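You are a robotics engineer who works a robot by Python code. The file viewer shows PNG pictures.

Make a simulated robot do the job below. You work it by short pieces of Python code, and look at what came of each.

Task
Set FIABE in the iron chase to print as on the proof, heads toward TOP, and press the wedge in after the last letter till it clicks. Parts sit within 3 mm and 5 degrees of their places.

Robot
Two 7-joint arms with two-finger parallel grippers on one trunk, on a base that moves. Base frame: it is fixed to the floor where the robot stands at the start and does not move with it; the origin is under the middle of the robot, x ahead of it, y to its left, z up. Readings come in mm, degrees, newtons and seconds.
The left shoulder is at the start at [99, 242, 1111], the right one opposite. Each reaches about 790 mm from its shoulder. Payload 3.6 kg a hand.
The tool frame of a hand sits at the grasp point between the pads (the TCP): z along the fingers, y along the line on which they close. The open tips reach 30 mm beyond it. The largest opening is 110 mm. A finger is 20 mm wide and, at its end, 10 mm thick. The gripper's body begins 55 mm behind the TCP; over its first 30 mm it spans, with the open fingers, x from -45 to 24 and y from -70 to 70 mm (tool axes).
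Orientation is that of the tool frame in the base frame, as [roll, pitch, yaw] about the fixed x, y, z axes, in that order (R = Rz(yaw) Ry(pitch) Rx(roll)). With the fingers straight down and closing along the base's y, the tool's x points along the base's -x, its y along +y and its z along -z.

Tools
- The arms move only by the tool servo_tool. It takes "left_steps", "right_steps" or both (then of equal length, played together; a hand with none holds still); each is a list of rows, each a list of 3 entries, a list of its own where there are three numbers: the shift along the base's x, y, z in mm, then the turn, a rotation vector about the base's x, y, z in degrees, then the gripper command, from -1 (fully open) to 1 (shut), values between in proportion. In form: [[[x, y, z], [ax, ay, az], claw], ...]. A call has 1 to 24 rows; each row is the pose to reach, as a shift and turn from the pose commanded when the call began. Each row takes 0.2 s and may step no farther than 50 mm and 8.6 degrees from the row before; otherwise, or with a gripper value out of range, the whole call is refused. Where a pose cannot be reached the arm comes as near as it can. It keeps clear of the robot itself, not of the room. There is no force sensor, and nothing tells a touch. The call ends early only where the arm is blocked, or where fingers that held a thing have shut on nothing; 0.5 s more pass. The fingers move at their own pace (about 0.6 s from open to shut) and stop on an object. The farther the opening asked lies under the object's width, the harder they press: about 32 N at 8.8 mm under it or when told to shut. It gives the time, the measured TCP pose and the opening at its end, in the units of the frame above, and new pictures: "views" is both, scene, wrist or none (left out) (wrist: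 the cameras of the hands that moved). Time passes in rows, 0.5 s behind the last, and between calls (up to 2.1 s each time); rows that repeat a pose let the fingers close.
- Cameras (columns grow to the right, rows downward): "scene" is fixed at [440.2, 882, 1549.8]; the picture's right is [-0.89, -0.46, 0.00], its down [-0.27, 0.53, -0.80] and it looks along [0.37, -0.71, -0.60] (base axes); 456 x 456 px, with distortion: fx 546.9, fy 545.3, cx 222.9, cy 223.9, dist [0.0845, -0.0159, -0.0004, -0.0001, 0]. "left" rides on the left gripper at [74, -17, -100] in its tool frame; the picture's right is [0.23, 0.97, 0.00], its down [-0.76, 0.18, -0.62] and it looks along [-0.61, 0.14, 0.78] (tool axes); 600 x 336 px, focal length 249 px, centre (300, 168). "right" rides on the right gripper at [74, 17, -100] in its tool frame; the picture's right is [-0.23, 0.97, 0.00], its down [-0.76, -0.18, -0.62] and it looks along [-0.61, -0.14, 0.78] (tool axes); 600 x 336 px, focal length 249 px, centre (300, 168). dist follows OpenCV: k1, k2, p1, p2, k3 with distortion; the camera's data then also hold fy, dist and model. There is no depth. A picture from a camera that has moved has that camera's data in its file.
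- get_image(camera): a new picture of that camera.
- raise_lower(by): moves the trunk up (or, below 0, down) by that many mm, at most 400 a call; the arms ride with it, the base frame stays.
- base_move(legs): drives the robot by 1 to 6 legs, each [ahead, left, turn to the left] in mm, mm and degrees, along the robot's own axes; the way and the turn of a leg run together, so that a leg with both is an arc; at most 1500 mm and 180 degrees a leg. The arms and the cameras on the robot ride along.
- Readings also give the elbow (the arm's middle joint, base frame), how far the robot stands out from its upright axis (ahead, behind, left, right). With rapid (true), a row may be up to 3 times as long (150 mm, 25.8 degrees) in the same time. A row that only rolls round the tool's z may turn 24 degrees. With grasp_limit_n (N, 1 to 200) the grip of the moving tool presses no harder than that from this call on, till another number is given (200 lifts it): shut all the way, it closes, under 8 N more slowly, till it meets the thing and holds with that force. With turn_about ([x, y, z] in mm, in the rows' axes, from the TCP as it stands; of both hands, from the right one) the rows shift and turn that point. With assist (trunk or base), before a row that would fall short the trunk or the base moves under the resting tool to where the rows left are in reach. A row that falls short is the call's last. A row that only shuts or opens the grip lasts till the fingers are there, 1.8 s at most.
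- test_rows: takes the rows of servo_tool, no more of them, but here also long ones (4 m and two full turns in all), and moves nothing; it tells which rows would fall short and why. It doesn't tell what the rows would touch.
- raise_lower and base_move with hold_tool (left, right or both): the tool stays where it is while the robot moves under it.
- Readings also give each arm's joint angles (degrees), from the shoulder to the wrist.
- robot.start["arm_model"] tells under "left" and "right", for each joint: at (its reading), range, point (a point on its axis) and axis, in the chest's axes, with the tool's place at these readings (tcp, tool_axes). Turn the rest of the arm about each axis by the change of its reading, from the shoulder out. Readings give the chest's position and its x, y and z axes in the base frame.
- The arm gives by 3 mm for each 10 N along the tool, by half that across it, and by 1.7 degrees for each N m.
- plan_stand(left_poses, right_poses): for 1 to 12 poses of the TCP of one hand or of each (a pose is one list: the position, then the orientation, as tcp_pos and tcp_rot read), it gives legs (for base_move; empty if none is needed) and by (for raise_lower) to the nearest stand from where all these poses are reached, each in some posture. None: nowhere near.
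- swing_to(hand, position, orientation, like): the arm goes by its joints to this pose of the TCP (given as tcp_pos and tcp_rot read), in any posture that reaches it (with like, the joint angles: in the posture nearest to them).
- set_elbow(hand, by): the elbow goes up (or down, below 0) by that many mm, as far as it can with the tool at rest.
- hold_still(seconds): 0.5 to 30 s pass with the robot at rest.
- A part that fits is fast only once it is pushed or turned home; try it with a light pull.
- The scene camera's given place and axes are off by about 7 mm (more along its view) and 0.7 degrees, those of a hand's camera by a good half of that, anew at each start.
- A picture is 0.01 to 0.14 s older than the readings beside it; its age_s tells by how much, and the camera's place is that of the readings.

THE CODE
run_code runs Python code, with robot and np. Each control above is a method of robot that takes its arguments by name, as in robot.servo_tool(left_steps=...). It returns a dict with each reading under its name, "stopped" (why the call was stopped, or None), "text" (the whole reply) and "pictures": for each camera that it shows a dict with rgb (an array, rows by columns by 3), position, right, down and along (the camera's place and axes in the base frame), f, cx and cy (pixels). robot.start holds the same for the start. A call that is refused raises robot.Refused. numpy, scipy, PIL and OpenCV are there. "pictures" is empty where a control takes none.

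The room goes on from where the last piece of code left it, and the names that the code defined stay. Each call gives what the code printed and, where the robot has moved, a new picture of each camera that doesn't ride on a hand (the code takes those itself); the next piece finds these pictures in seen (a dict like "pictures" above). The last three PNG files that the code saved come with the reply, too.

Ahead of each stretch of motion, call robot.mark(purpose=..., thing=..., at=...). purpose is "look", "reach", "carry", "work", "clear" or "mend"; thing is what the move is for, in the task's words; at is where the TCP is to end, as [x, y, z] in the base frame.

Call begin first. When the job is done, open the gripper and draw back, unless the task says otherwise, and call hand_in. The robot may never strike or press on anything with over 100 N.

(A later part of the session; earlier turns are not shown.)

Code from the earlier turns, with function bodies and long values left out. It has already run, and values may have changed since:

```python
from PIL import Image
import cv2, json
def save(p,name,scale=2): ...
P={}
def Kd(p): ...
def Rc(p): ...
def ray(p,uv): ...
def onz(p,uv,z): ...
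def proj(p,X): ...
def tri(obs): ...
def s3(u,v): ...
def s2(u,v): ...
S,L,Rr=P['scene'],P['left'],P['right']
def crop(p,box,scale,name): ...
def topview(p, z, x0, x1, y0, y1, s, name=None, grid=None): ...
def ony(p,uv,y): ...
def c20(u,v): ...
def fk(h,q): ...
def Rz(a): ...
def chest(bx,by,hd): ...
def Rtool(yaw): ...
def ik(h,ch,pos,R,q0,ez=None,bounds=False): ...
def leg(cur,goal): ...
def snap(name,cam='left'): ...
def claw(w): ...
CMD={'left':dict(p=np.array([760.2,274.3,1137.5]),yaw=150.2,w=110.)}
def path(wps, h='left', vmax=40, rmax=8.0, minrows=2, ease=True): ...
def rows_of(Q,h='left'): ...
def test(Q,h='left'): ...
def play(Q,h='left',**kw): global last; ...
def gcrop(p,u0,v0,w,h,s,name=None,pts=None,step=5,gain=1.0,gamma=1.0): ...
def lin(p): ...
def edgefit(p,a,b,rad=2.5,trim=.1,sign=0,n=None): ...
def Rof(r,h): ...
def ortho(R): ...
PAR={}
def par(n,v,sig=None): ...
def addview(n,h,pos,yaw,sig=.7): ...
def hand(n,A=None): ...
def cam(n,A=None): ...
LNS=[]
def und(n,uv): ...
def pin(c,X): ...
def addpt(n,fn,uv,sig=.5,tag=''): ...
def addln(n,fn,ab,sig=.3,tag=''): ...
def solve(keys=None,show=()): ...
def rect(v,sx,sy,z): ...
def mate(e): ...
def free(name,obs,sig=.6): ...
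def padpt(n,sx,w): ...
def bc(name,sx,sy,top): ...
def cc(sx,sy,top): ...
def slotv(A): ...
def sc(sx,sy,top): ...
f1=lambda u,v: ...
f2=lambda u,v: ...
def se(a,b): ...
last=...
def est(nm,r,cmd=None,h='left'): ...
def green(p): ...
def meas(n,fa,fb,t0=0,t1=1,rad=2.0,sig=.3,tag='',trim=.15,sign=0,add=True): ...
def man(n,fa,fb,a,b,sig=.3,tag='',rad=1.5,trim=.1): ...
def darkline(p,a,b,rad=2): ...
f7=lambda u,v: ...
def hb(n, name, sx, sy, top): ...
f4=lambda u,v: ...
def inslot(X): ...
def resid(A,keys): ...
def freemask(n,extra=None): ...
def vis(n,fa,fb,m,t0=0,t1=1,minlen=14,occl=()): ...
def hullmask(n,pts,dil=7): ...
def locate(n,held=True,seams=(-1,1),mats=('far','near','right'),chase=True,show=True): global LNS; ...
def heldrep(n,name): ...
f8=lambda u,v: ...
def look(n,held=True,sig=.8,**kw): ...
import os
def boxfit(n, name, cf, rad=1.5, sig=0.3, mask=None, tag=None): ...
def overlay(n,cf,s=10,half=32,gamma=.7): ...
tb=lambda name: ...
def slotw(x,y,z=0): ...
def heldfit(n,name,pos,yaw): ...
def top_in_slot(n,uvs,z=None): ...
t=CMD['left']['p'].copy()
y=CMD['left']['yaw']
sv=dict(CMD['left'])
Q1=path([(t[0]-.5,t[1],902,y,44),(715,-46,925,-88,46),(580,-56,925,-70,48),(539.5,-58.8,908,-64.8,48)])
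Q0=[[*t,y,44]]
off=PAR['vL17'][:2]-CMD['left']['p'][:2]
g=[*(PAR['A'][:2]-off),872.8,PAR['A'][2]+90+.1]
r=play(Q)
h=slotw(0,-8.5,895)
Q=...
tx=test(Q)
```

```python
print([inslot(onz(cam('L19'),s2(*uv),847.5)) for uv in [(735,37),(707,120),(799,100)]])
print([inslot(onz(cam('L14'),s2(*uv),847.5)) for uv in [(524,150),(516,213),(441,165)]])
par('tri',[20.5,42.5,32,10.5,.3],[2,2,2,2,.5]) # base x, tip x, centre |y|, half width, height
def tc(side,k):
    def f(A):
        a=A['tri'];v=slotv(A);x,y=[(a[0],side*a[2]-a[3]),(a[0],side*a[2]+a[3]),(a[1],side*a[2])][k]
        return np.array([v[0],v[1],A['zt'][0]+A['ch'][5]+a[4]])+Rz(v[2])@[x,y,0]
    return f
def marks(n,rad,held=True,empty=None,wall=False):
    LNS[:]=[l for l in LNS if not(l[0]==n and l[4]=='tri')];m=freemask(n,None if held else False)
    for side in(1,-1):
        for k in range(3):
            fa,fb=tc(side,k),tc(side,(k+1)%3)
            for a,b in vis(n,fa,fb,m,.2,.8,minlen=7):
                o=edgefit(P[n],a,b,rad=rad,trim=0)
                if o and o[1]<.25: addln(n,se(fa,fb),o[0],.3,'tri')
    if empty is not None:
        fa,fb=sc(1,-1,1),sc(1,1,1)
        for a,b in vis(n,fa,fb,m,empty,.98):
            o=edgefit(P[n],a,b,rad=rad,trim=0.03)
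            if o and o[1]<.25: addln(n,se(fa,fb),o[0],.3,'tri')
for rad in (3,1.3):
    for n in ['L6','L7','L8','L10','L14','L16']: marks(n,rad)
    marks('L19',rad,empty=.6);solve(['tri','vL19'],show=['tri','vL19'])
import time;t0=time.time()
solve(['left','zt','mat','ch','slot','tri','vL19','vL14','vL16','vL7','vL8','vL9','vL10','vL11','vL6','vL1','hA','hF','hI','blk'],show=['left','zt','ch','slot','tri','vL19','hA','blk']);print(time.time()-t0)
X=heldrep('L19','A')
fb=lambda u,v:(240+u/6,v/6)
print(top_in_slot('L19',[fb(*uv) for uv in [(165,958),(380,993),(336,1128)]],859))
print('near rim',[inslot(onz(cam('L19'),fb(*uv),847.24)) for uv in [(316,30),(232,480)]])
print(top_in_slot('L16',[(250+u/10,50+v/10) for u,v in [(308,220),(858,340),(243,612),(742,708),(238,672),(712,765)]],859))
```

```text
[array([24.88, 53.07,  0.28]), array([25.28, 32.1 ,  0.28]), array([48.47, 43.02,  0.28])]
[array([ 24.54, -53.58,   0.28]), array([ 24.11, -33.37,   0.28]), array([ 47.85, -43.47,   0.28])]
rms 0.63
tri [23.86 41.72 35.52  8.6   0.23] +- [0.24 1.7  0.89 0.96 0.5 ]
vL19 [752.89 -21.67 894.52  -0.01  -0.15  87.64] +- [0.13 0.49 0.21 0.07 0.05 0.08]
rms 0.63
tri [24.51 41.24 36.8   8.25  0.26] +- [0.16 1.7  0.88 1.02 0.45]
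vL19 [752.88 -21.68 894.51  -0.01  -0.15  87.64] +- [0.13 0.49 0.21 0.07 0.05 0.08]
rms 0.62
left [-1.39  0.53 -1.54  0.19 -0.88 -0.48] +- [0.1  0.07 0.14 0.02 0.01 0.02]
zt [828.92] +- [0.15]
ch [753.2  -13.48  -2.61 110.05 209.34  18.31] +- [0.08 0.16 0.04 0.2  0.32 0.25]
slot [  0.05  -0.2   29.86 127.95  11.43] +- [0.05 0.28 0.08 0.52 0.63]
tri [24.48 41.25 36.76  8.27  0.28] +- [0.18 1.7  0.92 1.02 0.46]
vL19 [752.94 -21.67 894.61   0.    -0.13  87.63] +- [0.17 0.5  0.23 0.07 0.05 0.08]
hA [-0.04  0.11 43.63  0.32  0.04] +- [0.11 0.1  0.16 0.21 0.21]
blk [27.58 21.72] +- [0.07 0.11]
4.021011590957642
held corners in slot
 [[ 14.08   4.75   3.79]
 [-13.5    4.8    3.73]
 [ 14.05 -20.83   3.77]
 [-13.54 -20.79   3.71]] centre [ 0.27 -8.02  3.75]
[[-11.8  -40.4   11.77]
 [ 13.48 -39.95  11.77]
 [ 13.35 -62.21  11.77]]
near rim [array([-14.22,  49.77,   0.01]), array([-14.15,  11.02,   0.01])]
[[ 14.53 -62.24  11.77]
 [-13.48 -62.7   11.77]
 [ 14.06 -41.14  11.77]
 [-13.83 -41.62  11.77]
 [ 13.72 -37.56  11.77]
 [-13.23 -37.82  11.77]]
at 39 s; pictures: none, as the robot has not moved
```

```python
par('tri',[24.7,48.2,43.1,10.3,.3],[2,2,2,2,.5])
for rad in (3,1.3):
    for n in ['L6','L7','L8','L10','L14','L16']: marks(n,rad)
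    marks('L19',rad,empty=.6);marks('L1',min(rad,1.5),held=False);solve(['tri','vL19'],show=['tri','vL19'])
solve(['left','zt','mat','ch','slot','tri','vL19','vL14','vL16','vL7','vL8','vL9','vL10','vL11','vL6','vL1','hA','hF','hI','blk'],show=['left','zt','ch','slot','tri','vL19','vL16','hA','blk'])
X=heldrep('L19','A');X=heldrep('L16','I')
print(top_in_slot('L19',[fb(*uv) for uv in [(165,958),(380,993),(336,1128)]],859))
def slotview(n,z,x0,x1,y0,y1,s,gamma=.5,step=5):
    xs=np.arange(x1,x0,-1/s);ys=np.arange(y1,y0,-1/s);Xg,Yg=np.meshgrid(xs,ys,indexing='ij');v=slotv(PAR)
    W=np.stack([Xg.ravel(),Yg.ravel(),0*Xg.ravel()],1)@Rz(v[2]).T+[v[0],v[1],PAR['zt'][0]+PAR['ch'][5]+z]
    uv=(proj if n.startswith('S') else pin)(cam(n),W).astype('f4');a=((P[n]['rgb']/255.)**gamma*255).astype('u1')
    im=cv2.remap(a,uv[:,0].reshape(Xg.shape),uv[:,1].reshape(Xg.shape),cv2.INTER_CUBIC)
    for y in np.arange(np.ceil(y0/step)*step,y1,step):
        c=int(round((y1-y)*s));cv2.line(im,(c,0),(c,10),(0,255,255),1);cv2.putText(im,str(int(y)),(c-10,22),0,.38,(0,255,255),1)
        for x in (-15,0,15): cv2.drawMarker(im,(c,int(round((x1-x)*s))),(0,255,255),0,5)
    return im
Image.fromarray(np.vstack([slotview('L19',0,-22,22,-70,70,10),slotview('L19',11.8,-22,22,-70,70,10),slotview('L16',11.8,-22,22,-70,70,10)])).save('a.png')
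```

```text
rms 0.61
tri [24.51 48.4  42.97 10.06  1.07] +- [0.07 0.2  0.1  0.09 0.2 ]
vL19 [753.   -21.61 894.67   0.01  -0.11  87.61] +- [0.1  0.14 0.17 0.07 0.04 0.06]
rms 0.61
tri [24.52 48.41 42.98 10.07  1.07] +- [0.07 0.2  0.1  0.09 0.2 ]
vL19 [753.01 -21.6  894.67   0.01  -0.11  87.61] +- [0.1  0.14 0.17 0.07 0.04 0.06]
rms 0.6
left [-1.39  0.53 -1.55  0.19 -0.88 -0.48] +- [0.1  0.07 0.14 0.02 0.01 0.02]
zt [828.91] +- [0.14]
ch [753.22 -13.5   -2.61 109.95 209.33  18.48] +- [0.08 0.16 0.04 0.18 0.32 0.23]
slot [  0.04  -0.06  29.84 128.36  11.74] +- [0.05 0.2  0.07 0.36 0.62]
tri [24.51 48.4  43.02 10.09  0.88] +- [0.09 0.2  0.16 0.09 0.26]
vL19 [753.05 -21.45 894.69   0.    -0.1   87.63] +- [0.15 0.29 0.21 0.07 0.05 0.07]
vL16 [752.   -43.69 881.09   0.02   0.06 -92.44] +- [0.09 0.13 0.2  0.07 0.05 0.05]
hA [-0.04  0.11 43.65  0.32  0.03] +- [0.11 0.1  0.16 0.21 0.21]
blk [27.58 21.72] +- [0.07 0.11]
held corners in slot
 [[ 14.15   4.86   3.69]
 [-13.43   4.9    3.64]
 [ 14.11 -20.73   3.67]
 [-13.47 -20.69   3.62]] centre [ 0.34 -7.92  3.65]
held corners in slot
 [[-13.8  -37.16 -10.02]
 [ 13.78 -37.23 -10.04]
 [-13.77 -24.31 -10.01]
 [ 13.81 -24.37 -10.04]] centre [  0.01 -30.77 -10.03]
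[[-11.73 -40.35  11.62]
 [ 13.57 -39.89  11.62]
 [ 13.44 -62.16  11.62]]
at 39 s; pictures: a.png
```

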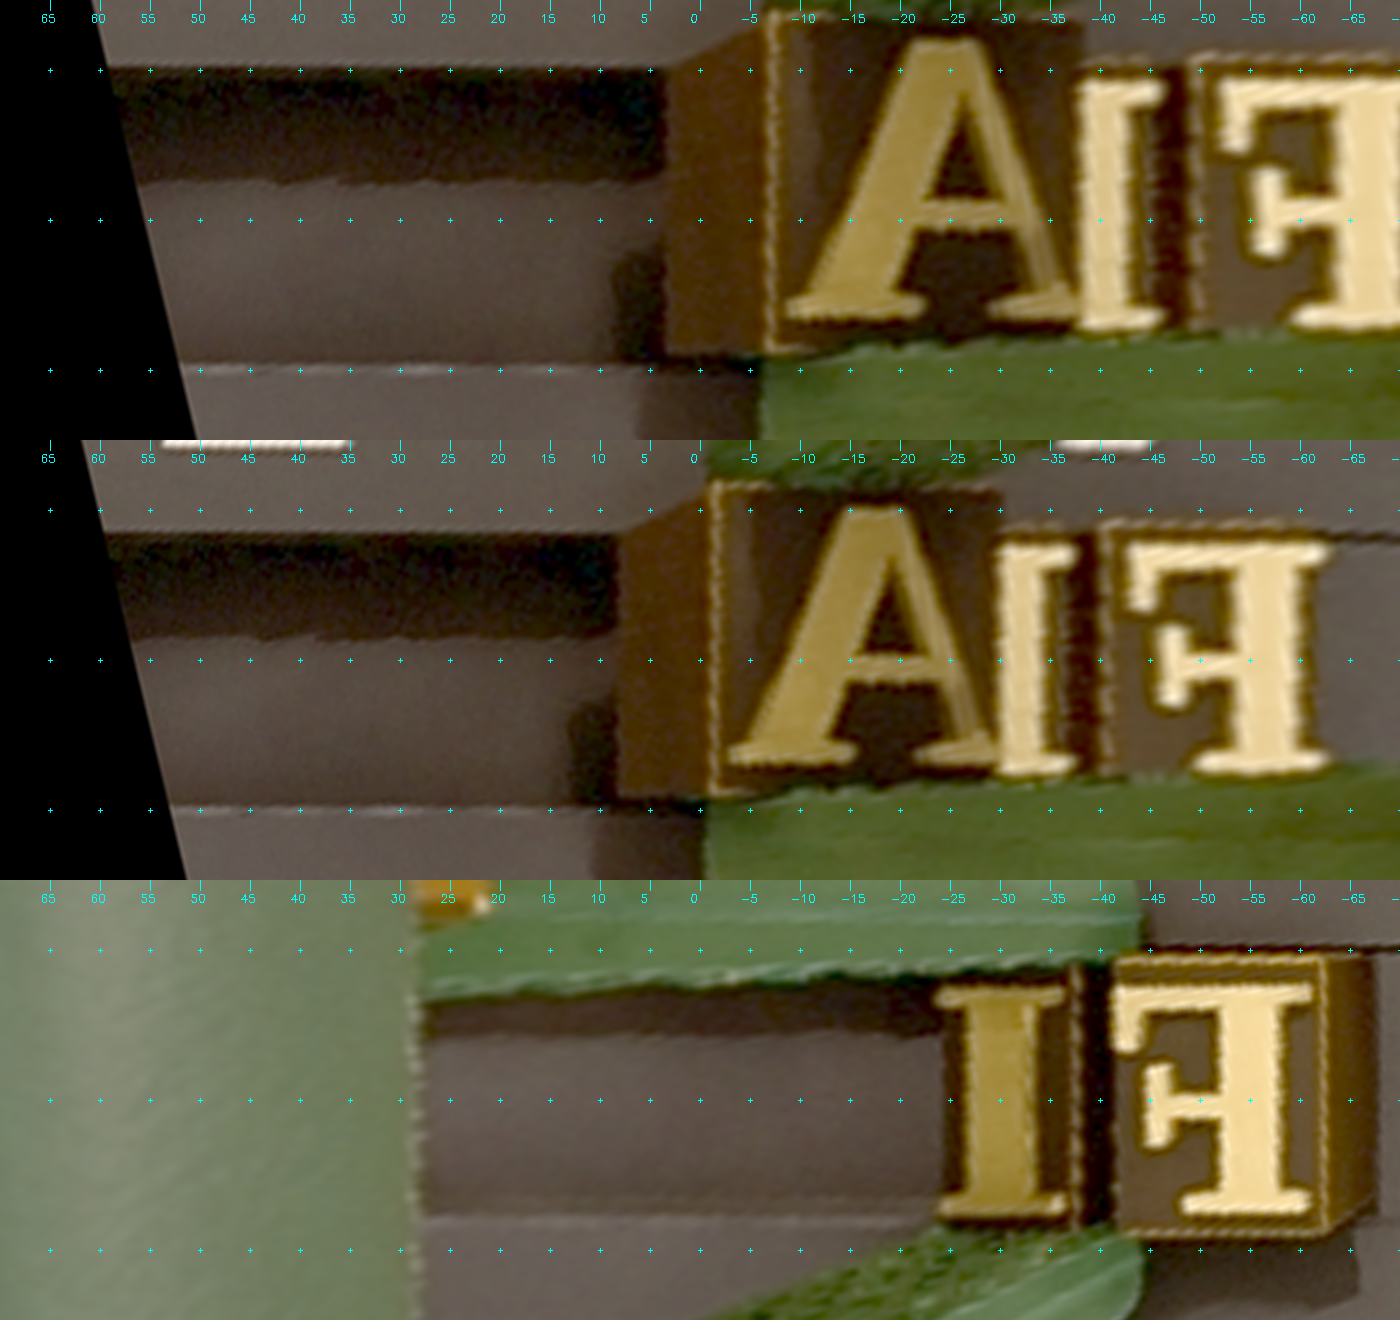

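```python
def rel(dx,dy,dz,w=0,yaw=None):
    c=CMD['left'];return [*(c['p']+Rz(PAR['ch'][2])@[dx,dy,dz]),c['yaw'] if yaw is None else yaw,w]
robot.mark(purpose='carry',thing='letter A',at=[float(v) for v in slotw(0,-15.6,881).round()])
Q=[rel(-.3,0,-2.5),rel(-.3,0,-8),rel(-.3,-.6,-12.8),rel(-.3,-3.5,-13.2),rel(-.3,-6,-13.3),rel(-.3,-7.7,-13.7)]
play(Q);look('L20',seams=(1,));marks('L20',1.5,empty=.6);solve(['vL20'],show=['vL20']);X=heldrep('L20','A');os.remove('L20.png')
Image.fromarray(np.vstack([slotview('L20',11.8,-22,22,-70,70,10)])).save('a.png')
```

```text
stopped: None | cmd [752.15 -29.74 881.3   87.6    0.  ] | read [751.8, -30.4, 881.3] [179.8, -0.3, 87.7] 27.5 | q [124.2, 38.8, -125.6, 108.9, 121.2, -76.5, 21.8] elbow [732.3, 235.1, 1188.9] chest [295.4, 4.1, 1115.9] t 40.2
rms 0.6
rms 0.6
vL20 [752.   -28.65 881.43   0.    -0.15  87.52] +- [0.12 0.47 0.18 0.07 0.05 0.07]
lines 4
offset from cmd [-0.15  1.09  0.13 -0.08]
rms 0.61
vL20 [751.98 -28.47 881.49   0.    -0.15  87.53] +- [0.08 0.1  0.14 0.07 0.04 0.06]
held corners in slot
 [[ 13.46  -2.24  -9.5 ]
 [-14.12  -2.15  -9.57]
 [ 13.38 -27.82  -9.52]
 [-14.2  -27.74  -9.59]] centre [ -0.37 -14.99  -9.55]
at 40 s; pictures: scene, a.png
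```

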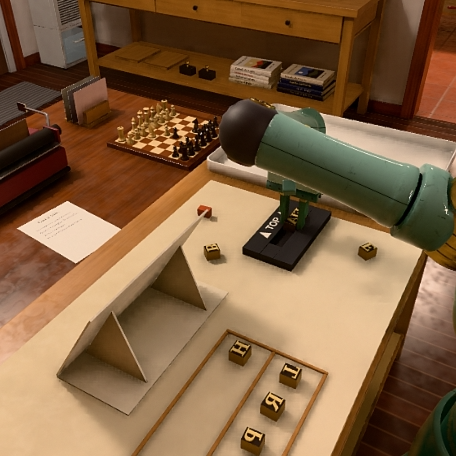

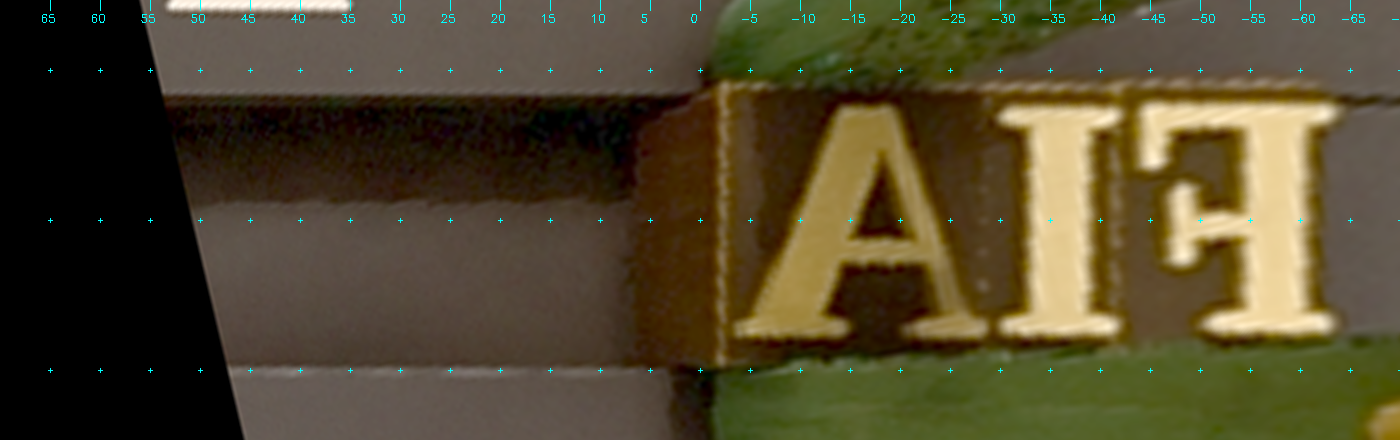

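```python
t_,R_=hand('R0')
pts=[t_+R_@[x,y,z] for x in(-45,24) for y in(-70,0,70) for z in(-55,-85)]
im=gcrop(S,380,60,76,200,6,gamma=.7)
for X_,(x,y,z) in zip(pts,[(x,y,z) for x in(-45,24) for y in(-70,0,70) for z in(-55,-85)]):
    u,v=proj(cam('S'),X_)[0];c=(int((u-380)*6),int((v-60)*6));cv2.drawMarker(im,c,(255,0,0),0,7);cv2.putText(im,f'{x},{y},{z}',c,0,.35,(255,255,0),1)
Image.fromarray(im).save('a.png')
for uv in [(1178,490),(1188,425),(1212,388),(1215,495)]:
    o,v=ray(cam('S'),s3(*uv));o=R_.T@(o-t_);v=R_.T@v
    print(uv,[(o+v*(y-o[1])/v[1]).round() for y in(-25,0,25)])
```

```text
(1178, 490) [array([-220.,  -25.,  218.]), array([-216.,    0.,  204.]), array([-213.,   25.,  190.])]
(1188, 425) [array([-223.,  -25.,  167.]), array([-219.,    0.,  155.]), array([-215.,   25.,  142.])]
(1212, 388) [array([-213.,  -25.,  137.]), array([-209.,    0.,  125.]), array([-206.,   25.,  113.])]
(1215, 495) [array([-195.,  -25.,  215.]), array([-192.,    0.,  202.]), array([-189.,   25.,  188.])]
at 40 s; pictures: a.png
```

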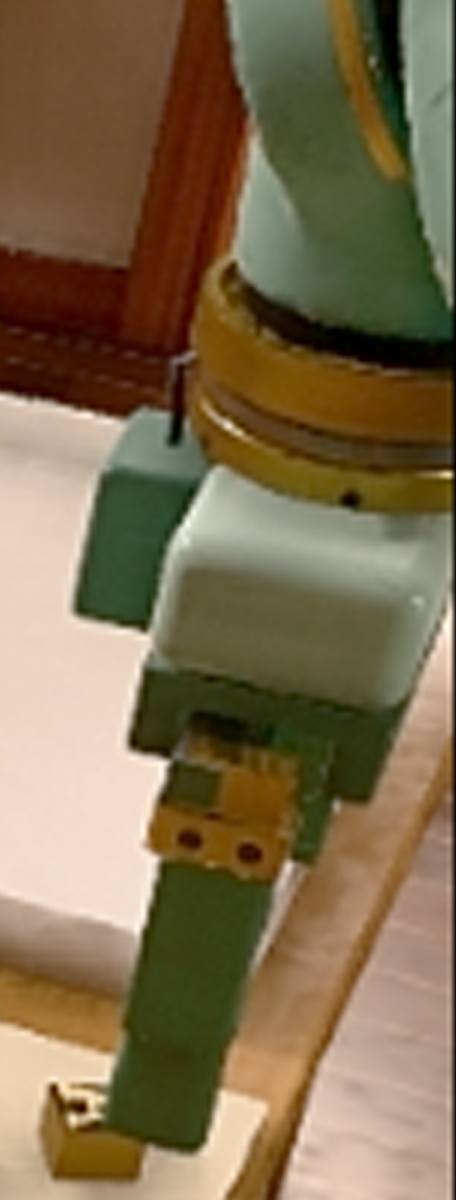

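```python
t_,R_=hand('L0')
for uv in [(75,612),(100,472),(135,410),(150,630),(128,748),(370,803),(152,650),(190,400)]:
    o,v=ray(cam('S'),(380+uv[0]/6,60+uv[1]/6));o=R_.T@(o-t_);v=R_.T@v
    print(uv,[(o+v*(y-o[1])/v[1]).round() for y in(-20,0,20,56)])
# conservative hand model: boxes in the tool frame
BOX=[((-24,24),(-58,58),(-112,-55)),((-46,-24),(-30,30),(-120,-60)),((-42,42),(-42,42),(-190,-112)),((24,100),(-45,15),(-135,-75)),((-10,10),(-45,45),(-55,30))]
bz=np.linspace(0,1,30);BOARD=np.array([[927.7+(827.6-927.7)*a+.04*(y-202),y,832+172*a] for a in bz for y in np.linspace(202,503,40)])
def clear_hand(q):
    Xt=(BOARD-q[:3])@Rtool(q[3]);d=[]
    for b in BOX:
        b=np.array(b);d.append(np.linalg.norm(np.maximum(0,np.maximum(b[:,0]-Xt,Xt-b[:,1])),axis=1).min())
    return np.round(d)
def clear_arm(q,ez):
    ch=(np.array(last['chest position']),np.array(last['chest axes']).T);qn=np.array(last['left_joint angles'])
    qq,e,el=ik('left',ch,np.array(q[:3]),Rtool(q[3]),qn,ez);pts=(ch[1]@fk('left',qq)[2].T).T+ch[0]
    seg=np.vstack([pts[3]+np.linspace(0,1,30)[:,None]*(pts[k]-pts[3]) for k in(1,5)])
    return qq.round(),el.round(),np.linalg.norm(seg[:,None]-BOARD,axis=2).min().round()
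for z in (873,900,930,960): print(z,clear_hand(np.array([864.6,122.4,z,-43.9])))
for ez in (1080,1120,1160,1200): print(clear_arm([864.6,122.4,873,-43.9],ez))
```

```text
(75, 612) [array([-49., -20., -40.]), array([-46.,   0., -51.]), array([-43.,  20., -62.]), array([-38.,  56., -81.])]
(100, 472) [array([-50., -20., -74.]), array([-47.,   0., -84.]), array([-44.,  20., -94.]), array([ -39.,   56., -112.])]
(135, 410) [array([-46., -20., -89.]), array([-43.,  -0., -99.]), array([ -40.,   20., -108.]), array([ -35.,   56., -125.])]
(150, 630) [array([-33., -20., -39.]), array([-31.,   0., -50.]), array([-28.,  20., -61.]), array([-24.,  56., -81.])]
(128, 748) [array([-32., -20.,  -9.]), array([-29.,   0., -21.]), array([-27.,  20., -33.]), array([-23.,  56., -54.])]
(370, 803) [array([ 19., -20., -10.]), array([ 20.,   0., -22.]), array([ 21.,  20., -34.]), array([ 23.,  56., -55.])]
(152, 650) [array([-32., -20., -35.]), array([-29.,   0., -46.]), array([-27.,  20., -57.]), array([-23.,  56., -77.])]
(190, 400) [array([-36., -20., -94.]), array([ -33.,    0., -103.]), array([ -31.,   20., -113.]), array([ -26.,   56., -129.])]
873 [25. 26. 29. 79. 40.]
900 [35. 26. 40. 87. 40.]
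930 [46. 30. 55. 98. 40.]
960 [ 58.  39.  79. 110.  43.]
(array([  90.,   65.,  -82.,   97.,  117., -106., -129.]), array([ 702.,  361., 1080.]), np.float64(66.0))
(array([ 109.,   64., -107.,   97.,  119.,  -94., -134.]), array([ 705.,  357., 1120.]), np.float64(76.0))
(array([ 125.,   60., -129.,   97.,  123.,  -82., -139.]), array([ 708.,  346., 1160.]), np.float64(86.0))
(array([ 136.,   53., -147.,   97.,  128.,  -70., -146.]), array([ 708.,  324., 1200.]), np.float64(95.0))
at 40 s; pictures: none, as the robot has not moved
```

```python
def plan_from(q,wps,**kw):
    sv=dict(CMD['left']);CMD['left']=dict(p=np.array(q[:3]),yaw=q[3],w=q[4]);Q=path(wps,**kw);CMD['left']=sv;return Q
Q0=[rel(.2,-.5,-.7),rel(.2,-.5,-.7,44)];q=Q0[-1]
Q1=plan_from(q,[(q[0],q[1],896,87.6,44),(760,-22,920,76,44),(835,60,925,-10,46),(864.6,122.4,906,-43.9,46)],rmax=8.3);print(Q1)
print(np.min([clear_hand(q) for q in Q1],0))
tx=test(np.vstack([Q0,Q1,[[864.6,122.4,872.5,-43.9,40]]]))
if 'every row' in tx:
    play(Q0[:1]+Q0[1:])
    look('L21',seams=(1,));marks('L21',1.5,empty=.6);solve(['vL21'],show=['vL21']);os.remove('L21.png')
    Image.fromarray(np.vstack([slotview('L21',11.8,-22,22,-70,70,10)])).save('a.png')
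    robot.mark(purpose='reach',thing='letter B',at=[865,122,873]);play(Q1)
    snap('L22')
```

```text
[[752.48 -30.09 899.78  87.36  44.  ]
 [757.57 -24.62 917.64  79.51  44.  ]
 [763.31 -18.5  920.64  71.54  44.02]
 [769.51 -12.24 921.64  63.58  44.11]
 [776.05  -5.9  922.48  55.62  44.28]
 [782.86   0.61 923.17  47.66  44.51]
 [789.9    7.36 923.73  39.7   44.77]
 [797.08  14.44 924.16  31.74  45.04]
 [804.37  21.92 924.49  23.77  45.32]
 [811.7   29.89 924.73  15.81  45.57]
 [819.    38.41 924.88   7.85  45.78]
 [826.23  47.59 924.97  -0.11  45.93]
 [833.31  57.49 925.    -8.07  46.  ]
 [840.27  68.75 924.06 -16.03  46.  ]
 [847.22  82.38 920.45 -24.    46.  ]
 [854.17  97.73 915.1  -31.96  46.  ]
 [861.12 114.08 909.   -39.92  46.  ]
 [864.6  122.4  906.   -43.9   46.  ]]
[37. 26. 42. 89. 40.]
21 rows: every row is in reach
stopped: None | cmd [752.33 -30.25 880.6   87.6   44.  ] | read [751.7, -30.3, 880.7] [179.7, -0.3, 87.7] 44.4 | q [124.1, 38.7, -125.5, 108.9, 121.1, -76.4, 21.9] elbow [733.1, 232.8, 1190.0] chest [295.3, 4.0, 1115.9] t 40.9
rms 0.62
rms 0.62
vL21 [751.34 -29.39 881.    -0.02  -0.18  87.55] +- [0.12 0.48 0.18 0.07 0.05 0.08]
lines 4
offset from cmd [-0.98  0.86  0.4  -0.05]
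rms 0.63
vL21 [751.29 -29.58 880.97  -0.01  -0.2   87.56] +- [0.08 0.1  0.14 0.07 0.04 0.06]
stopped: None | cmd [864.6 122.4 906.  -43.9  46. ] | read [864.7, 123.6, 905.1] [-179.7, -0.2, -44.2] 44.4 | q [109.5, 65.4, -101.9, 97.8, 123.1, -101.2, -131.0] elbow [703.0, 360.3, 1126.3] chest [295.2, 3.4, 1116.4] t 45.1
at 45 s; pictures: scene, a.png, L22.png
```

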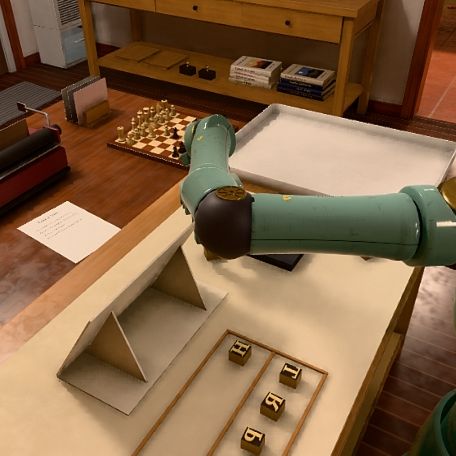

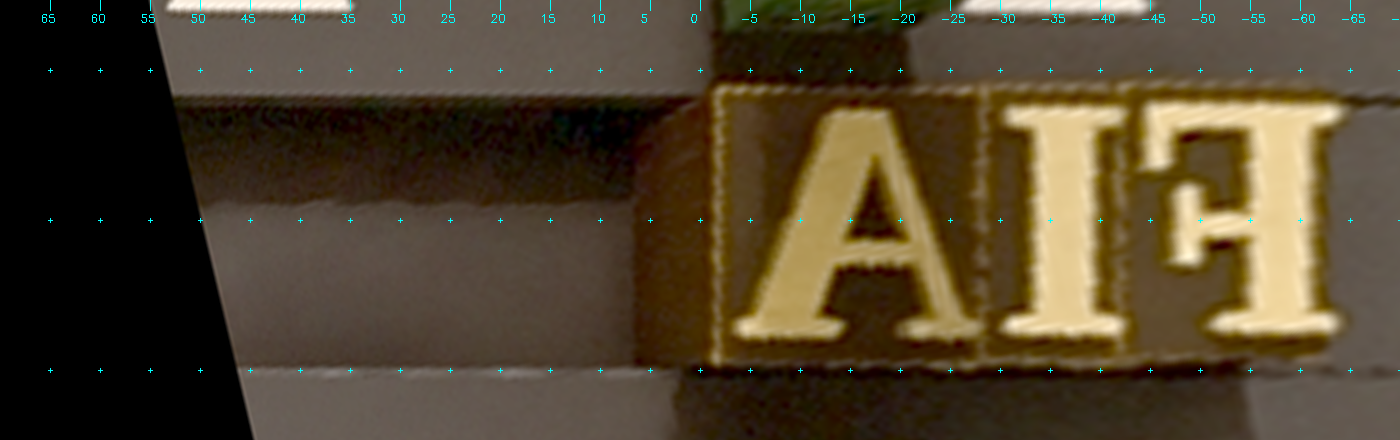

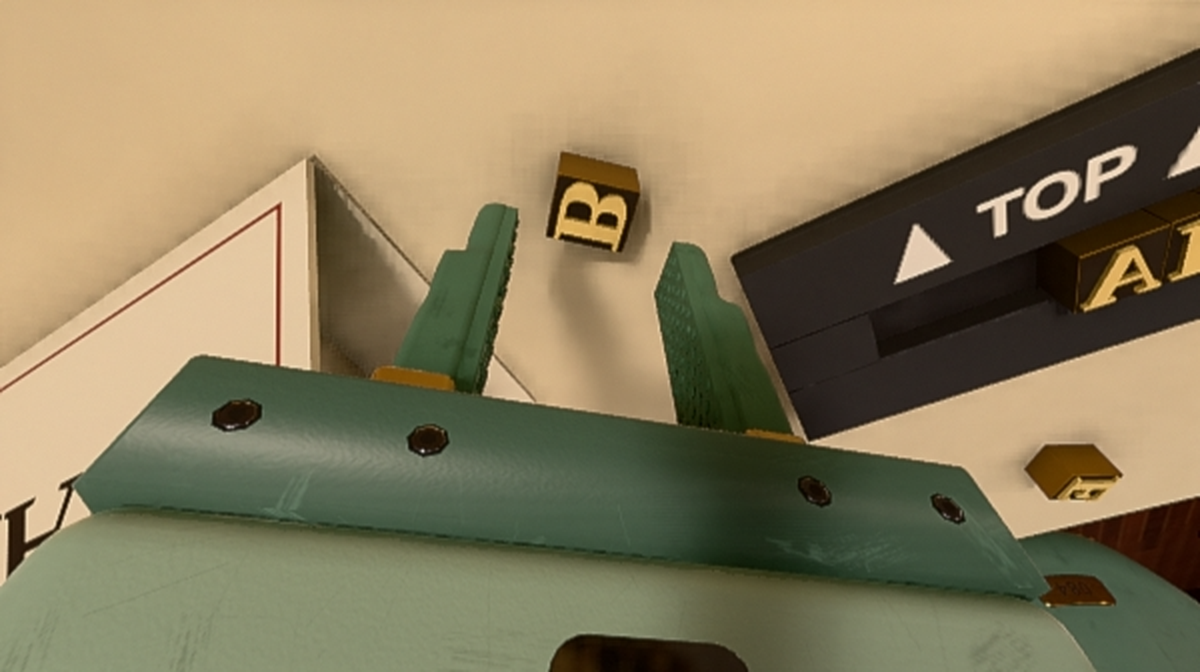

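```python
addview('L22','left',[864.6,122.7,905.8],-44.05,.5);locate('L22',held=False,seams=(1,),mats=('near',));marks('L22',1.5,held=False)
for rad in (2.5,1.3):
    print(boxfit('L22','B',tb('B'),rad,.3));solve(['B','vL22'],show=['B','vL22'] if rad<2 else [])
off=(PAR['vL22'][:2]-CMD['left']['p'][:2])*.7
g=[*(PAR['B'][:2]-off),872.9,PAR['B'][2]+90+.1];print(g)
assert abs(g[0]-864.6)<2.5 and abs(g[1]-122.4)<2.5
Q=np.vstack([path([(*g,38)],vmax=22),[[*g,0]]]);test(Q);r=play(Q)
snap('L23');os.remove('L23.png');Image.fromarray(heldfit('L23','B',[*PAR['B'][:2],872.7],g[3]-.1)).save('a.png')
h=slotw(0,14.5,895)
Q=path([(g[0]-1,g[1]-2,897,g[3]+2,0),(835,85,920,-10,0),(772,20,922,62,0),(h[0]+2,h[1]+4,911,82,0),(*h,87.6,0)],rmax=8.3)
tx=test(Q);print(np.min([clear_hand(q) for q in Q],0))
def look2(n,name=None,empty=.8,keep=False):
    look(n,seams=(1,));marks(n,1.5,empty=empty);solve(['v'+n],show=['v'+n])
    if name: heldrep(n,name)
    if not keep: os.remove(n+'.png')
    Image.fromarray(np.vstack([slotview(n,0,-22,22,-65,75,10),slotview(n,11.8,-22,22,-65,75,10)])).save('b.png')
if r['stopped'] is None and 26<r['left_gripper_width']<28.5 and 'every row' in tx:
    robot.mark(purpose='carry',thing='letter B',at=[float(v) for v in slotw(0,10.8,881).round()])
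    play(Q);OFF=np.array([0,.4,0,0]);look2('L24','B',keep=True)
```

```text
rms 0.62
rms 0.62
vL22 [865.   122.7  905.73   0.03  -0.09 -43.98] +- [0.29 0.21 0.34 0.07 0.06 0.08]
lines 6
4
rms 0.63
5
rms 0.63
B [ 864.87  122.18 -134.24   23.01] +- [0.16 0.16 0.47 0.21]
vL22 [864.44 122.87 905.62   0.03  -0.11 -43.92] +- [0.2  0.17 0.24 0.06 0.05 0.08]
[np.float64(864.9824412541795), np.float64(121.84792222933629), 872.9, np.float64(-44.142666804961515)]
4 rows: every row is in reach
stopped: None | cmd [864.98 121.85 872.9  -44.14   0.  ] | read [864.6, 121.4, 873.4] [-179.9, 0.1, -44.2] 27.2 | q [104.8, 64.8, -101.8, 96.8, 118.8, -96.1, -133.2] elbow [704.5, 358.9, 1113.1] chest [295.3, 3.5, 1116.4] t 46.6
rms 0.62
rms 0.62
hB [-0.03  0.11 43.71  0.3   0.11] +- [0.21 0.11 0.37 0.21 0.22]
B [ 864.87  122.17 -134.28   22.92] +- [0.1  0.09 0.46 0.13]
18 rows: every row is in reach
[32. 28. 37. 65. 42.]
stopped: None | cmd [753.92   0.92 895.    87.6    0.  ] | read [754.6, 1.1, 894.1] [-179.9, -0.2, 87.5] 27.2 | q [124.0, 45.9, -122.7, 112.6, 121.4, -82.0, 21.8] elbow [729.3, 273.7, 1184.1] chest [294.9, 2.5, 1116.4] t 50.7
rms 0.62
rms 0.62
vL24 [754.08   1.67 894.41   0.02   0.01  87.48] +- [0.11 0.53 0.19 0.07 0.05 0.07]
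lines 5
offset from cmd [ 0.16  0.75 -0.59 -0.12]
rms 0.63
vL24 [753.97   1.34 894.34   0.03  -0.01  87.45] +- [0.07 0.13 0.16 0.07 0.04 0.06]
held corners in slot
 [[ 13.99  26.31   3.28]
 [-13.59  26.43   3.28]
 [ 13.89   3.39   3.23]
 [-13.69   3.51   3.22]] centre [ 0.15 14.91  3.25]
at 51 s; pictures: scene, a.png, L24.png, b.png
```

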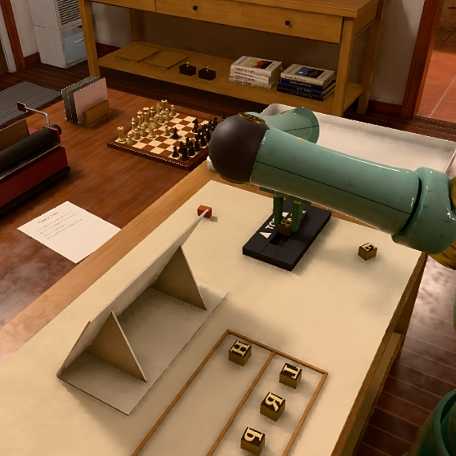

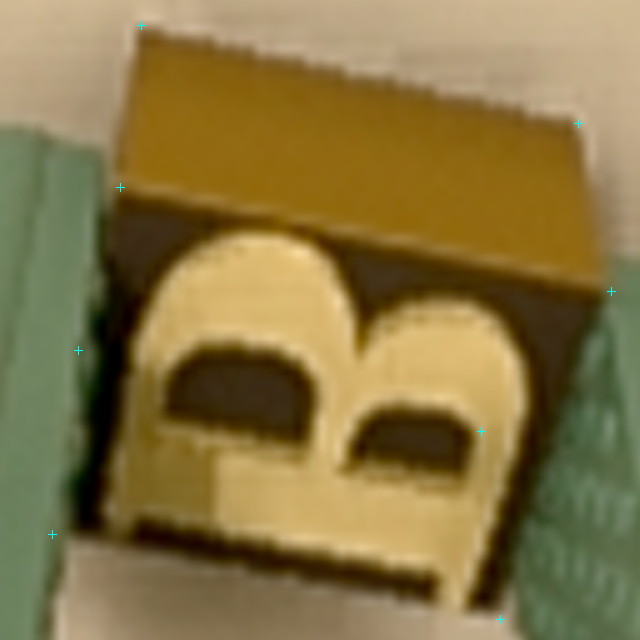

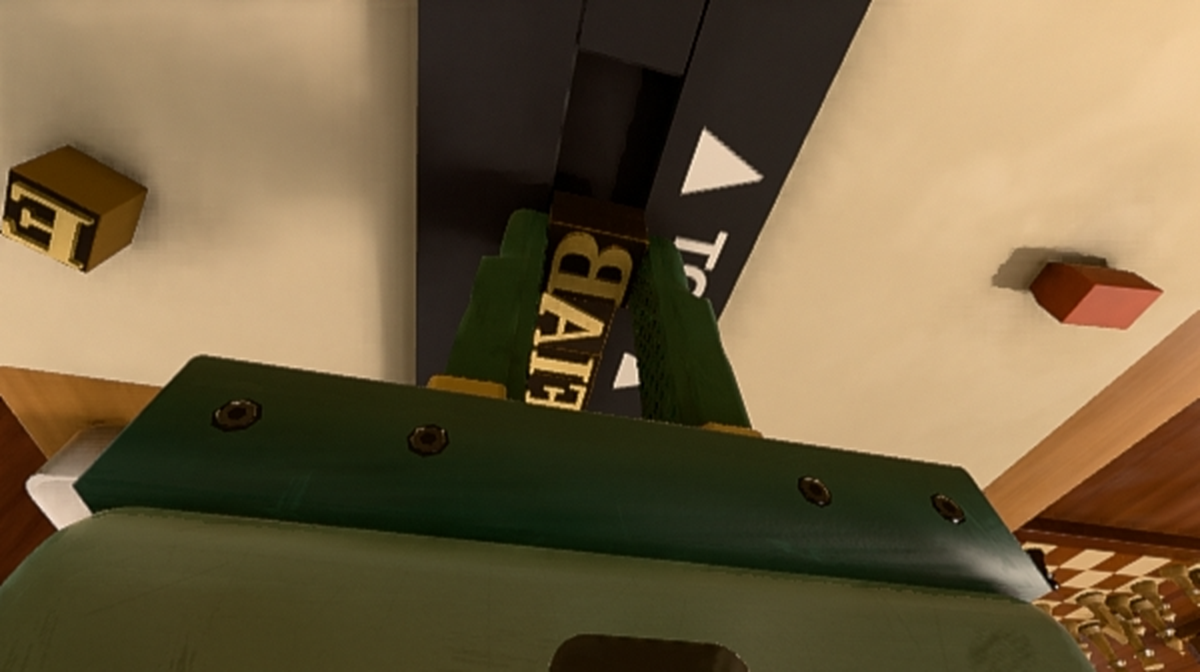

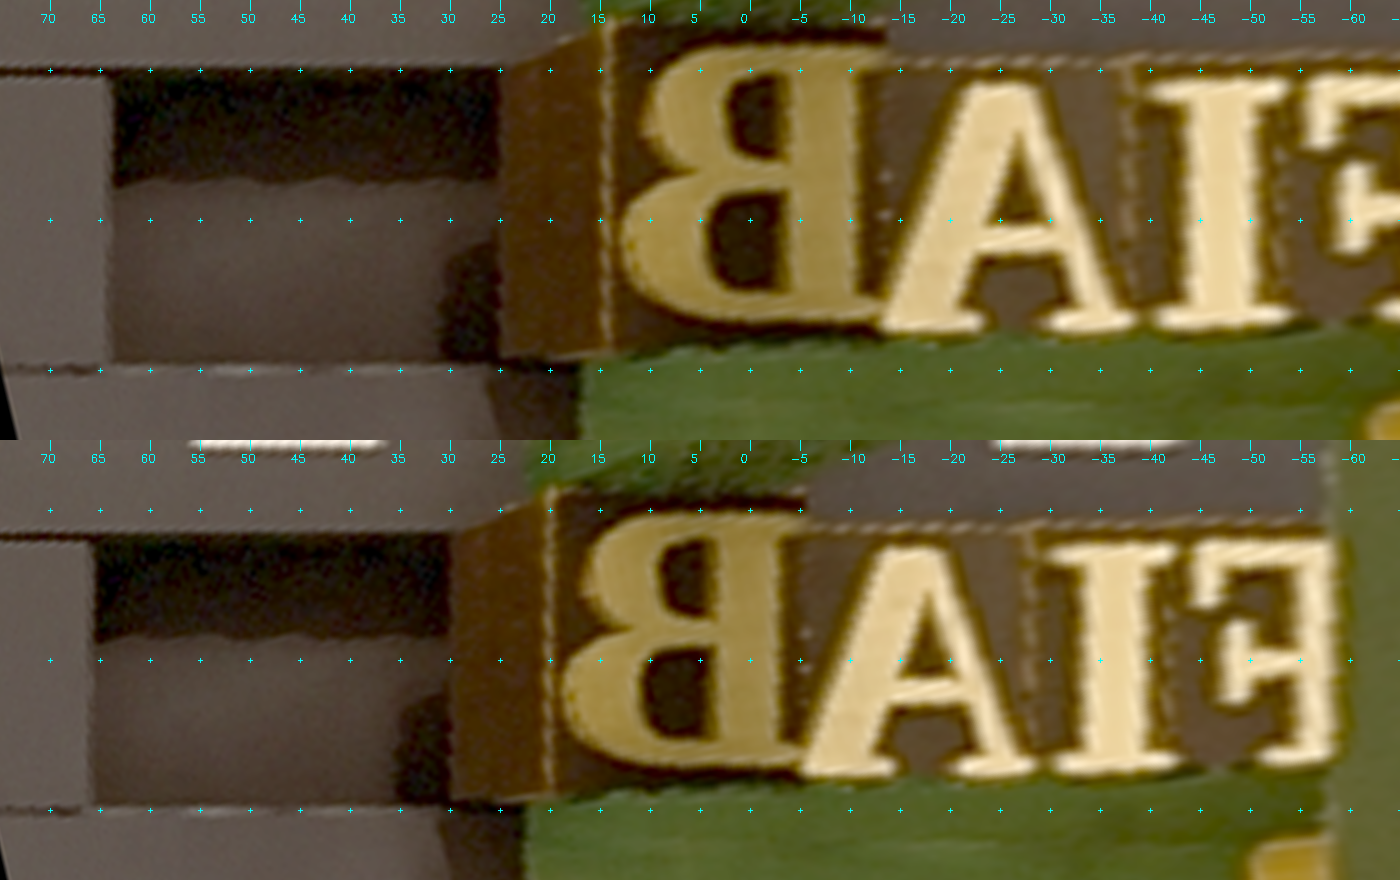

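```python
Q=[rel(0,0,-2.3),rel(0,-.3,-8),rel(0,-1.2,-12.4),rel(0,-3.2,-13.0),rel(0,-4.4,-13.5)]
play(Q);look2('L25','B')
ims=[gcrop(P['L24'],505,115,85,65,8,gamma=.7),gcrop(P['L6'],95,60,85,65,8,gamma=.7)]
Image.fromarray(np.vstack([np.hstack(ims),np.hstack([gcrop(P['L19'],515,88,85,65,8,gamma=.7),gcrop(P['L7'],0,115,85,65,8,gamma=.7)])])).save('a.png')
```

```text
stopped: None | cmd [753.72  -3.48 881.5   87.6    0.  ] | read [755.1, -1.6, 880.2] [180.0, -0.3, 87.5] 27.2 | q [122.0, 45.0, -122.7, 111.8, 119.5, -80.6, 21.8] elbow [731.6, 266.6, 1175.4] chest [294.9, 2.4, 1116.4] t 52.1
rms 0.63
rms 0.63
vL25 [754.05  -2.56 881.07   0.07   0.05  87.43] +- [0.11 0.52 0.17 0.07 0.05 0.07]
lines 5
offset from cmd [ 0.33  0.91 -0.43 -0.17]
rms 0.64
vL25 [754.05  -2.38 881.12   0.06   0.05  87.44] +- [0.07 0.11 0.14 0.06 0.03 0.06]
held corners in slot
 [[ 14.19  22.63  -9.95]
 [-13.4   22.75  -9.92]
 [ 14.08  -0.29 -10.02]
 [-13.5   -0.17  -9.99]] centre [ 0.34 11.23 -9.97]
at 52 s; pictures: scene, b.png, a.png
```

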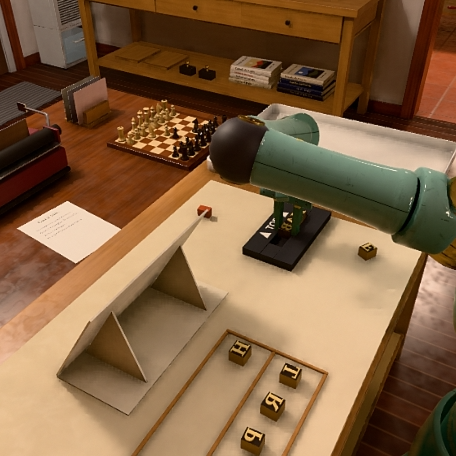

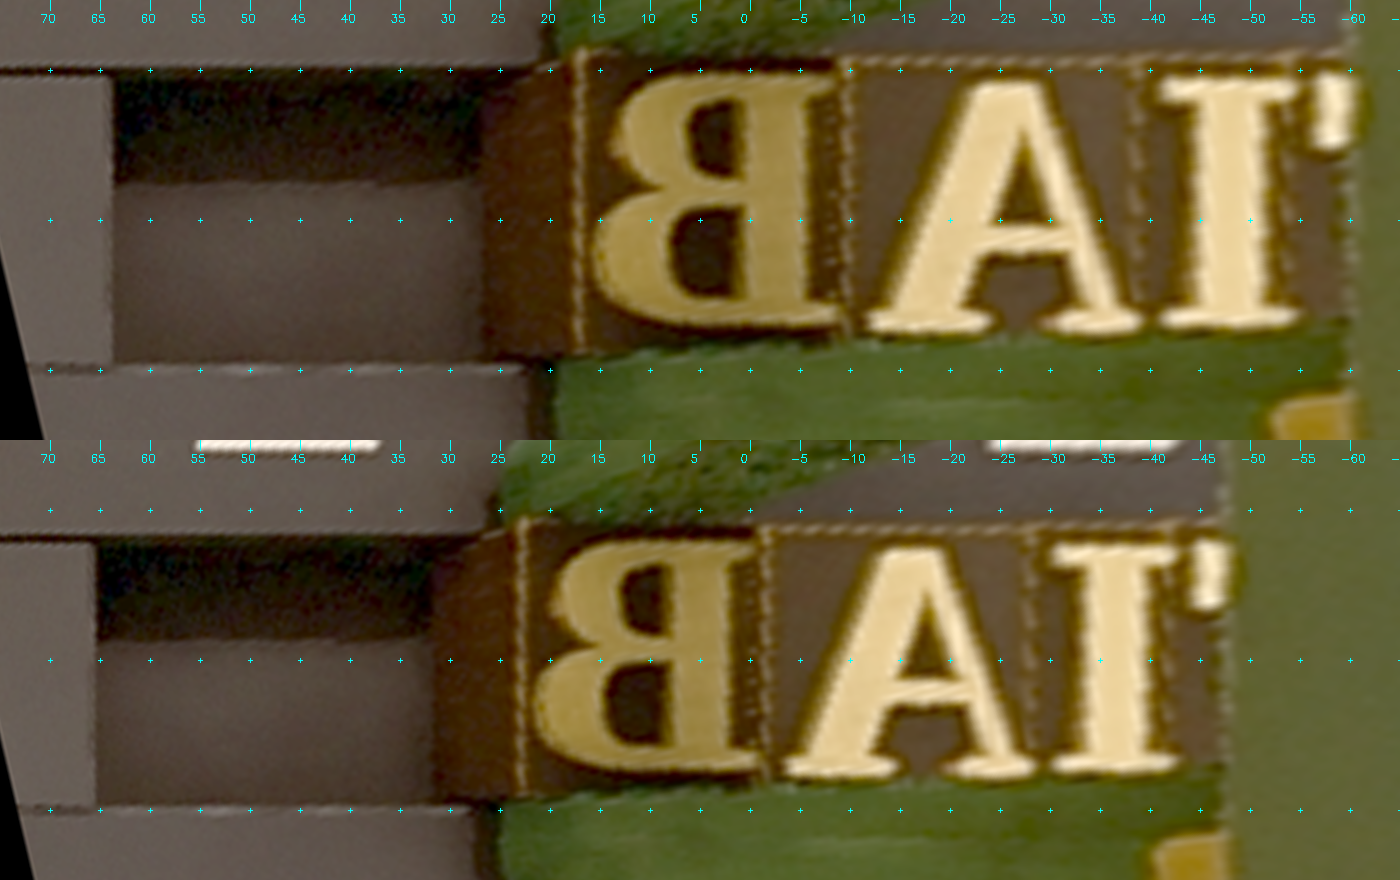

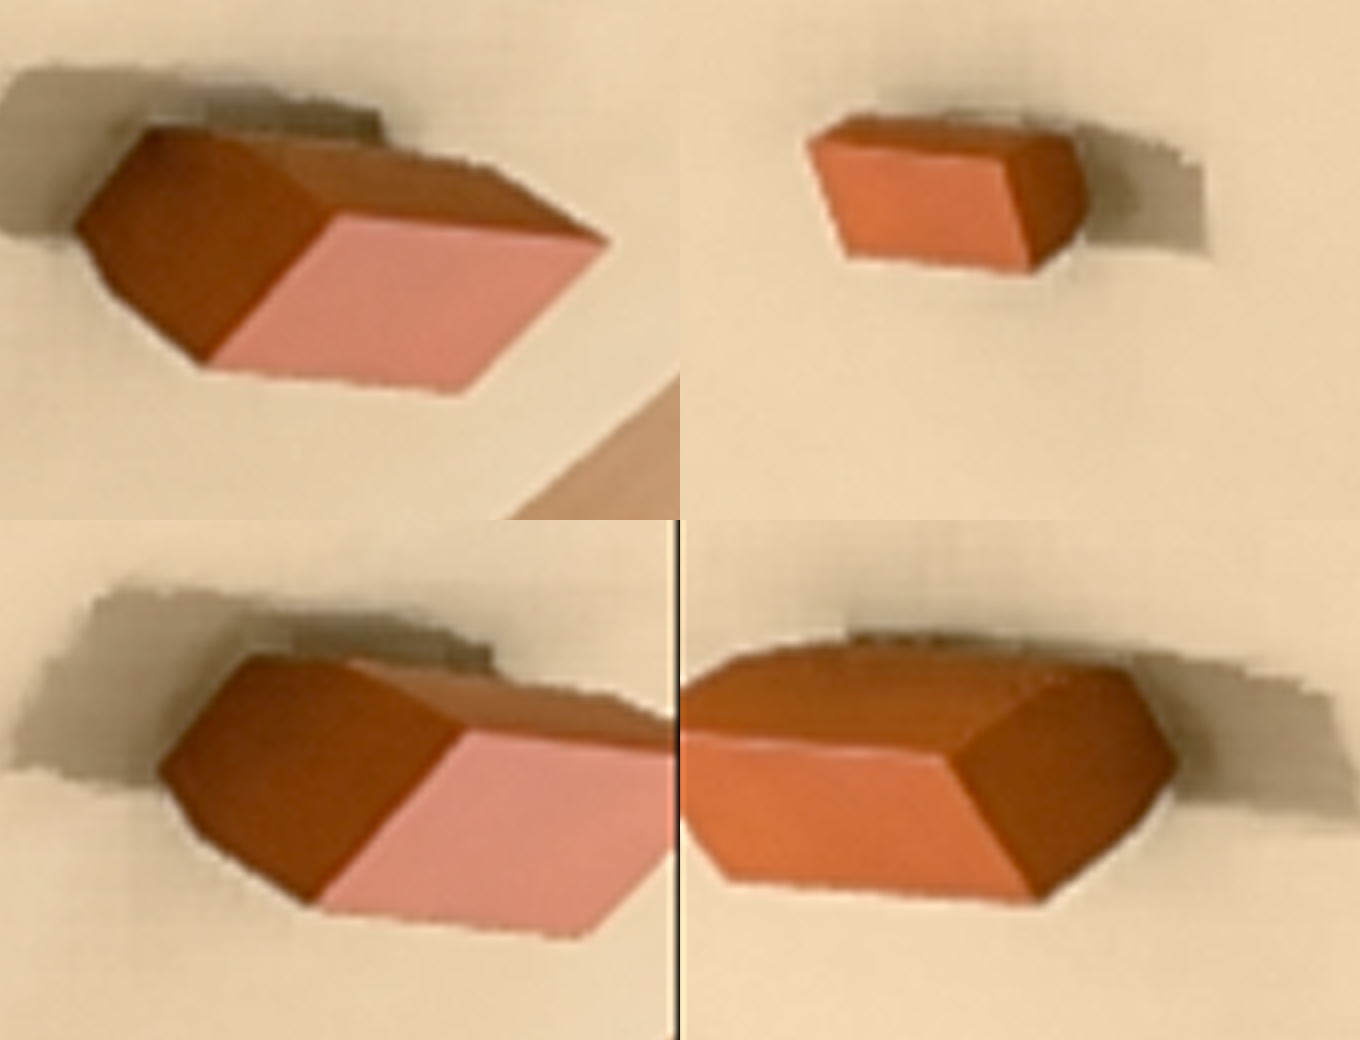

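```python
Q0=[rel(-.1,-.7,-.1),rel(-.1,-.7,-.1,44)];q=Q0[-1]
Q1=plan_from(q,[(q[0],q[1],896,87.6,44),(730,-5,920,96,44),(625,-21,922,137,46),(587.9,-26,906,149.7,46)],rmax=8.3)
tx=test(np.vstack([Q0,Q1,[[587.9,-26,872.5,149.7,40]]]))
if 'every row' in tx:
    robot.mark(purpose='clear',thing='letter B',at=[754,-4,896]);play(Q0)
    look2('L26')
    robot.mark(purpose='reach',thing='letter E',at=[588,-26,873]);play(Q1)
    snap('L27')
```

```text
12 rows: every row is in reach
stopped: None | cmd [753.59  -4.17 881.4   87.6   44.  ] | read [754.2, -4.0, 881.4] [-179.8, -0.2, 87.3] 44.4 | q [121.9, 44.8, -122.7, 111.7, 119.4, -80.5, 21.9] elbow [732.1, 262.3, 1174.1] chest [294.8, 2.5, 1116.4] t 52.8
rms 0.63
rms 0.63
vL26 [753.56  -3.43 881.02   0.04   0.05  87.42] +- [0.11 0.53 0.17 0.07 0.05 0.08]
lines 5
offset from cmd [-0.02  0.74 -0.38 -0.18]
rms 0.64
vL26 [753.59  -3.44 880.93   0.08   0.04  87.46] +- [0.07 0.12 0.14 0.06 0.03 0.06]
stopped: None | cmd [587.9 -26.  906.  149.7  46. ] | read [587.5, -26.6, 905.8] [-179.9, -0.2, 149.7] 44.4 | q [139.2, 24.6, -130.0, 136.6, 116.5, -60.6, 112.4] elbow [700.8, 173.8, 1270.2] chest [296.1, 3.3, 1116.0] t 55.1
at 55 s; pictures: scene, b.png, L27.png
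```

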